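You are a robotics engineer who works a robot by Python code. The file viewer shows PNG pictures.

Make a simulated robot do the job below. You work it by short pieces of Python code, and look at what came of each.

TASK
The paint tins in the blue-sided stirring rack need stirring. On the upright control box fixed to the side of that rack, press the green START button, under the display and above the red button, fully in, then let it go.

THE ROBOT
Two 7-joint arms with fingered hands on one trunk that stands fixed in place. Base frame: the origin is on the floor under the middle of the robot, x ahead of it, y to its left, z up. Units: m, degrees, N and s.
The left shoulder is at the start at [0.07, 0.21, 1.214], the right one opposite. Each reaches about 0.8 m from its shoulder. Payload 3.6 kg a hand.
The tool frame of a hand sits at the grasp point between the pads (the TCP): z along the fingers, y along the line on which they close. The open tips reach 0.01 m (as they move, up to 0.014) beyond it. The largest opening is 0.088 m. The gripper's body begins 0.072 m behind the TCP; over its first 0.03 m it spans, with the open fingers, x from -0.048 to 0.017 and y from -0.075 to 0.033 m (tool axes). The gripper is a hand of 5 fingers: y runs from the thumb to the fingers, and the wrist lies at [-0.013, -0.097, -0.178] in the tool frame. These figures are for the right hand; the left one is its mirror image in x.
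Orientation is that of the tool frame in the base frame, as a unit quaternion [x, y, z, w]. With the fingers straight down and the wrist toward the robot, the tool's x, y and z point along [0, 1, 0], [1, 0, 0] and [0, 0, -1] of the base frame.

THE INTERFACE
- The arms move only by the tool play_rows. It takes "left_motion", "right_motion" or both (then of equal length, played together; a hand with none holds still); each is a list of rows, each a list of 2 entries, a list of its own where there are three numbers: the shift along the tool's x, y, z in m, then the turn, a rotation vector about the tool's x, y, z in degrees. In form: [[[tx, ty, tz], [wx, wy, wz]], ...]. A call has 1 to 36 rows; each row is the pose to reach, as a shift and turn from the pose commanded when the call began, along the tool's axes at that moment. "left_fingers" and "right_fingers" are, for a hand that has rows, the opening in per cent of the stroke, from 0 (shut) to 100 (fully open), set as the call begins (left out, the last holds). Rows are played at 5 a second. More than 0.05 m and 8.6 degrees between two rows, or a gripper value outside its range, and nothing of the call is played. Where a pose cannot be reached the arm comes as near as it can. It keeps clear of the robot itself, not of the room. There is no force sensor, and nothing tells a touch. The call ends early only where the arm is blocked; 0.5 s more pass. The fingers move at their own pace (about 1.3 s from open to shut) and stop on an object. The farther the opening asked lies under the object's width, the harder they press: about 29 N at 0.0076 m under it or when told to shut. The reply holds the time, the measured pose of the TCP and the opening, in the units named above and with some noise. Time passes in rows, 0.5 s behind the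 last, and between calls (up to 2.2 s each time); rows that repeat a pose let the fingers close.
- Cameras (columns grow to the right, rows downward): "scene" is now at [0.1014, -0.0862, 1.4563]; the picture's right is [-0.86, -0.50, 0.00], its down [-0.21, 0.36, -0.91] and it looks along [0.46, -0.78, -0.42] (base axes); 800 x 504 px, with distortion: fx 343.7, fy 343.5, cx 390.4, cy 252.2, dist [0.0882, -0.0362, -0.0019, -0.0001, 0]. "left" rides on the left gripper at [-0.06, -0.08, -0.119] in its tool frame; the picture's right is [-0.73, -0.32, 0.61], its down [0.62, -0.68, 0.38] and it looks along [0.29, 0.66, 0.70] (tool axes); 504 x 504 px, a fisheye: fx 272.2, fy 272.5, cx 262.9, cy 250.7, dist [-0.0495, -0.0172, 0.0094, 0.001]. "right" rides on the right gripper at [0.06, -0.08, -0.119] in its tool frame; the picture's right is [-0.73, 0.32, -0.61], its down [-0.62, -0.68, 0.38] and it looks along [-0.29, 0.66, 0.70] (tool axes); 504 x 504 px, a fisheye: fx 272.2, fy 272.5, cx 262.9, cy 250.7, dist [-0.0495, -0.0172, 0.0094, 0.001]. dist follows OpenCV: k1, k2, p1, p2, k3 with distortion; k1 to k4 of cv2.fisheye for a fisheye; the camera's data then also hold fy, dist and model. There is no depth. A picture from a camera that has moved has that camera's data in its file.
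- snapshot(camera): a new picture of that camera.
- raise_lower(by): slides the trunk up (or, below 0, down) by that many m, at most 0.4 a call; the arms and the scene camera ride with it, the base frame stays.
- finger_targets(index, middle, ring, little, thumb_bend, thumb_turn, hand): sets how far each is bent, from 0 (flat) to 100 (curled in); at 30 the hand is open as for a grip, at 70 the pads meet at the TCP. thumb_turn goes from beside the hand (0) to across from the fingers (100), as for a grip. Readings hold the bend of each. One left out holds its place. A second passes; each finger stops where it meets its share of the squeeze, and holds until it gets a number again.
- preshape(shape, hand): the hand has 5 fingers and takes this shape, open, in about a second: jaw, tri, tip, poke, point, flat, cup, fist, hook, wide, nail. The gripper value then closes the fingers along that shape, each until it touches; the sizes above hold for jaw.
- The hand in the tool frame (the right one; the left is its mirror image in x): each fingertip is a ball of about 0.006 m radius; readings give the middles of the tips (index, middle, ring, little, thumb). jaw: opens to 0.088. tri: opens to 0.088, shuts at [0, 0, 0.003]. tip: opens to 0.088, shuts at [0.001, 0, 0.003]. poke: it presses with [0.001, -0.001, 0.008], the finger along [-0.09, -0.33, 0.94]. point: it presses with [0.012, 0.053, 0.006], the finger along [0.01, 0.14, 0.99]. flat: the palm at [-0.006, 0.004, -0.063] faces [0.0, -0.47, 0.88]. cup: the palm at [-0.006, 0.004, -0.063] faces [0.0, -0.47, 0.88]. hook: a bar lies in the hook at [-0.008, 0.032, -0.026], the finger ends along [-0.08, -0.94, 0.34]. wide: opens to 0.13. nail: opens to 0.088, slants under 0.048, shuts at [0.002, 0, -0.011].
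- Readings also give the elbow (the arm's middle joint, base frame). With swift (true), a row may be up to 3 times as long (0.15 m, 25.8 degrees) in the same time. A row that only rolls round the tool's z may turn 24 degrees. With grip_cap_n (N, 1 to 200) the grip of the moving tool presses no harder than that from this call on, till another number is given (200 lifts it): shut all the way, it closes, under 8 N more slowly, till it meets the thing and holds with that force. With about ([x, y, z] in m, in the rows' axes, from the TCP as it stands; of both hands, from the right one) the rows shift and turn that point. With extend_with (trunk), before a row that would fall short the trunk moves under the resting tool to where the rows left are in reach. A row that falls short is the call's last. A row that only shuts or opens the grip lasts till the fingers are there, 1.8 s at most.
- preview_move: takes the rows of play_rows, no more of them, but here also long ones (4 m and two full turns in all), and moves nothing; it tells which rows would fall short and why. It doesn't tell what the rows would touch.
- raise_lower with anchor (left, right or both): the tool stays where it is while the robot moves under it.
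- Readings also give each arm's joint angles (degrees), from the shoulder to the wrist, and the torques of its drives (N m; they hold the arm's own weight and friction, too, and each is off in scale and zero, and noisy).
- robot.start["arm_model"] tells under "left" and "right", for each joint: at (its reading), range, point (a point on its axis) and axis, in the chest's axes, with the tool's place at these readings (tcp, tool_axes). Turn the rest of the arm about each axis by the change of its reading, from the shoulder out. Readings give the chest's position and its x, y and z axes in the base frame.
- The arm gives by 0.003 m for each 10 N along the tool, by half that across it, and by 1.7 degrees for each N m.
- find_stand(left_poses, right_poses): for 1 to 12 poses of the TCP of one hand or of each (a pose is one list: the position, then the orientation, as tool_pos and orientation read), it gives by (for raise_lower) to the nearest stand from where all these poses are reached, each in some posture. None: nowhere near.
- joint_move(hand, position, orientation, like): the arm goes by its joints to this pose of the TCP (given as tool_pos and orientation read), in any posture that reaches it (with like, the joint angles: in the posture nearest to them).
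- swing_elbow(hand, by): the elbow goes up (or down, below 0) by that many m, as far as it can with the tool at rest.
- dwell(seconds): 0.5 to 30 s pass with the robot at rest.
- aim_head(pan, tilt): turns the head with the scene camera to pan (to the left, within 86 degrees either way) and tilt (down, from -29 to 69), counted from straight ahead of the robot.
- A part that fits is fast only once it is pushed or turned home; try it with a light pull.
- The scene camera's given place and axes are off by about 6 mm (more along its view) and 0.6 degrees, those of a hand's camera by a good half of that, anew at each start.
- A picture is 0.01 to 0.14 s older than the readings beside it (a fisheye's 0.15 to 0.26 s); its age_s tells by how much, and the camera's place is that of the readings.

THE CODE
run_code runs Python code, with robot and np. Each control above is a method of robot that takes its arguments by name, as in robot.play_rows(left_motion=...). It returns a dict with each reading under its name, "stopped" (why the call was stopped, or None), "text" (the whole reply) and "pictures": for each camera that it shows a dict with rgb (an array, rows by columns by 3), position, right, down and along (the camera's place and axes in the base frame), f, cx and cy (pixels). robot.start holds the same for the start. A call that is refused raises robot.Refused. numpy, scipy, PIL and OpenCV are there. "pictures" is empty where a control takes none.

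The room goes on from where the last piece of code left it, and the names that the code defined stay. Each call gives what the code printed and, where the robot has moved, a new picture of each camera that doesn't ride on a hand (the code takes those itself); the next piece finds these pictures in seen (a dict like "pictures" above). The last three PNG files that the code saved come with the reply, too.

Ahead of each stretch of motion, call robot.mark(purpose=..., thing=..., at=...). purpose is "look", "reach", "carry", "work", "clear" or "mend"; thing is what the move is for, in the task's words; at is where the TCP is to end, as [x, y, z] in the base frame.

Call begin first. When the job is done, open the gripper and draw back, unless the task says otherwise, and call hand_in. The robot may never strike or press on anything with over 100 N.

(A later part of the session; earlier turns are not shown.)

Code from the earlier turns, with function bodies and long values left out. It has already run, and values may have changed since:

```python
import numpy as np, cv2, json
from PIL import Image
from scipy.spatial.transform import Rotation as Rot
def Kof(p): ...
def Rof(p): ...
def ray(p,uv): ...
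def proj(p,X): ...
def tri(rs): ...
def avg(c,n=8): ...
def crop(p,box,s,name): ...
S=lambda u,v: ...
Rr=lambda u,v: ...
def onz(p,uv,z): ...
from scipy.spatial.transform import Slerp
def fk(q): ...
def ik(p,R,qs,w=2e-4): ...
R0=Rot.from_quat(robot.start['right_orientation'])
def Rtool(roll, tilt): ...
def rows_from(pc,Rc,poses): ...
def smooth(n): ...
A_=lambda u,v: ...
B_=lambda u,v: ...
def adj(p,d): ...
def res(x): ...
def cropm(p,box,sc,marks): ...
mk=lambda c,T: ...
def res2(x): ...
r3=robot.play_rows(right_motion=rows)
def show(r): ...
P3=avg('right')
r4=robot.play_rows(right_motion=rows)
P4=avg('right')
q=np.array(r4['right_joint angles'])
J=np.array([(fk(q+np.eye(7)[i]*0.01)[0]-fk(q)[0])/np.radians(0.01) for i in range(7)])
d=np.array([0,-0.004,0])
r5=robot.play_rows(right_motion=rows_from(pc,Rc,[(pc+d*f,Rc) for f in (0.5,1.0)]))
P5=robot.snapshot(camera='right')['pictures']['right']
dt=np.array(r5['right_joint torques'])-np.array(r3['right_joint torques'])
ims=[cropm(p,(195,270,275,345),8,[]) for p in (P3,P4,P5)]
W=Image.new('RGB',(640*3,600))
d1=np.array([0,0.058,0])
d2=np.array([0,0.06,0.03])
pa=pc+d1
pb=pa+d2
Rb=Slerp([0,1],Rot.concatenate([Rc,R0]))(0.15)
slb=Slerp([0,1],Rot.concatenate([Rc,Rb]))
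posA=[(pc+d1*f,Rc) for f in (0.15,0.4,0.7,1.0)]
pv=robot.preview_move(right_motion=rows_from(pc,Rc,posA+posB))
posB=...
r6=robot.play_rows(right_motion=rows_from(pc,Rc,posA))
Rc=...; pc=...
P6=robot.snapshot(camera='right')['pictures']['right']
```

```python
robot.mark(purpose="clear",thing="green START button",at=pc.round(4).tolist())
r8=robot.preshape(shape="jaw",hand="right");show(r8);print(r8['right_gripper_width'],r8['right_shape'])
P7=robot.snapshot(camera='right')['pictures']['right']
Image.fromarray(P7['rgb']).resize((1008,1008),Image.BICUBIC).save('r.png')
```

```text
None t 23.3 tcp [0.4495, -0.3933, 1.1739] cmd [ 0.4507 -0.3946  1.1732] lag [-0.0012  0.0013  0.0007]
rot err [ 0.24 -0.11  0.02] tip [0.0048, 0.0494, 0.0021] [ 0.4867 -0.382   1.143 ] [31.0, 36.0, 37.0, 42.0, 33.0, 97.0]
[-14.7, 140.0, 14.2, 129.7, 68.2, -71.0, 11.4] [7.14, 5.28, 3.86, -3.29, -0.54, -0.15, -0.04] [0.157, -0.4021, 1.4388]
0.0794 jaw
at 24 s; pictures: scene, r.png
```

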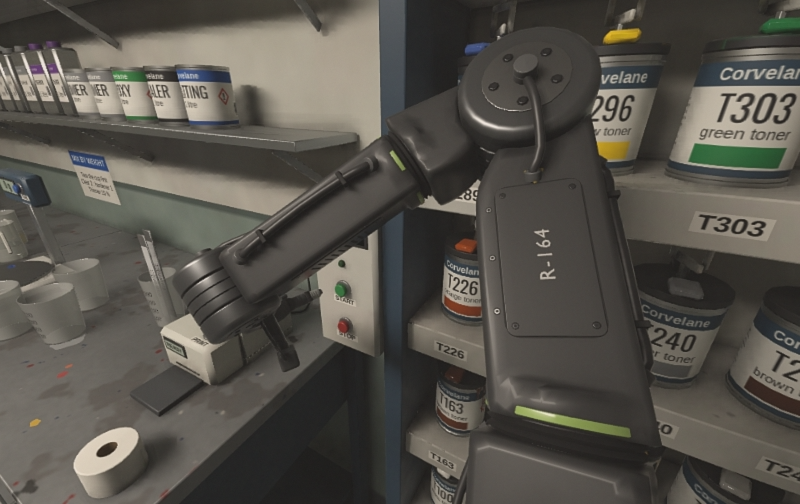

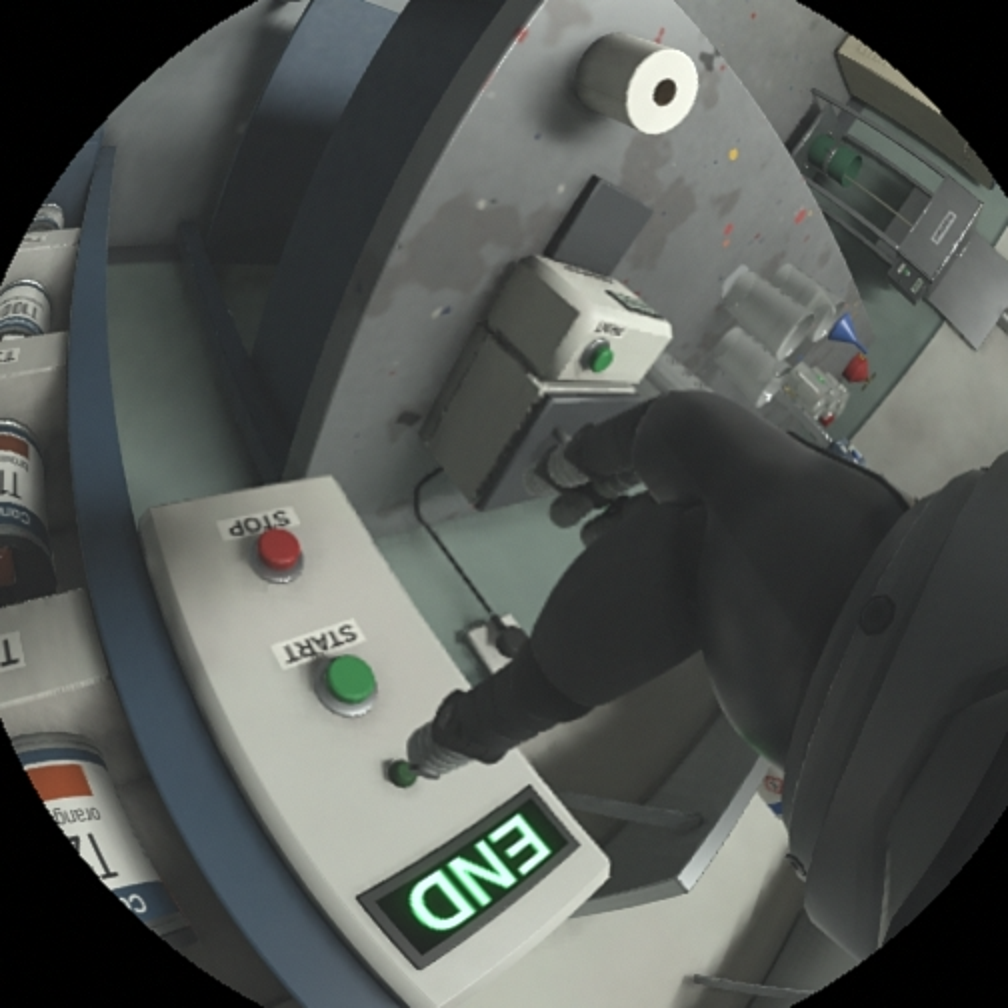

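Request:
hand_in()

```text
Handed in.
```

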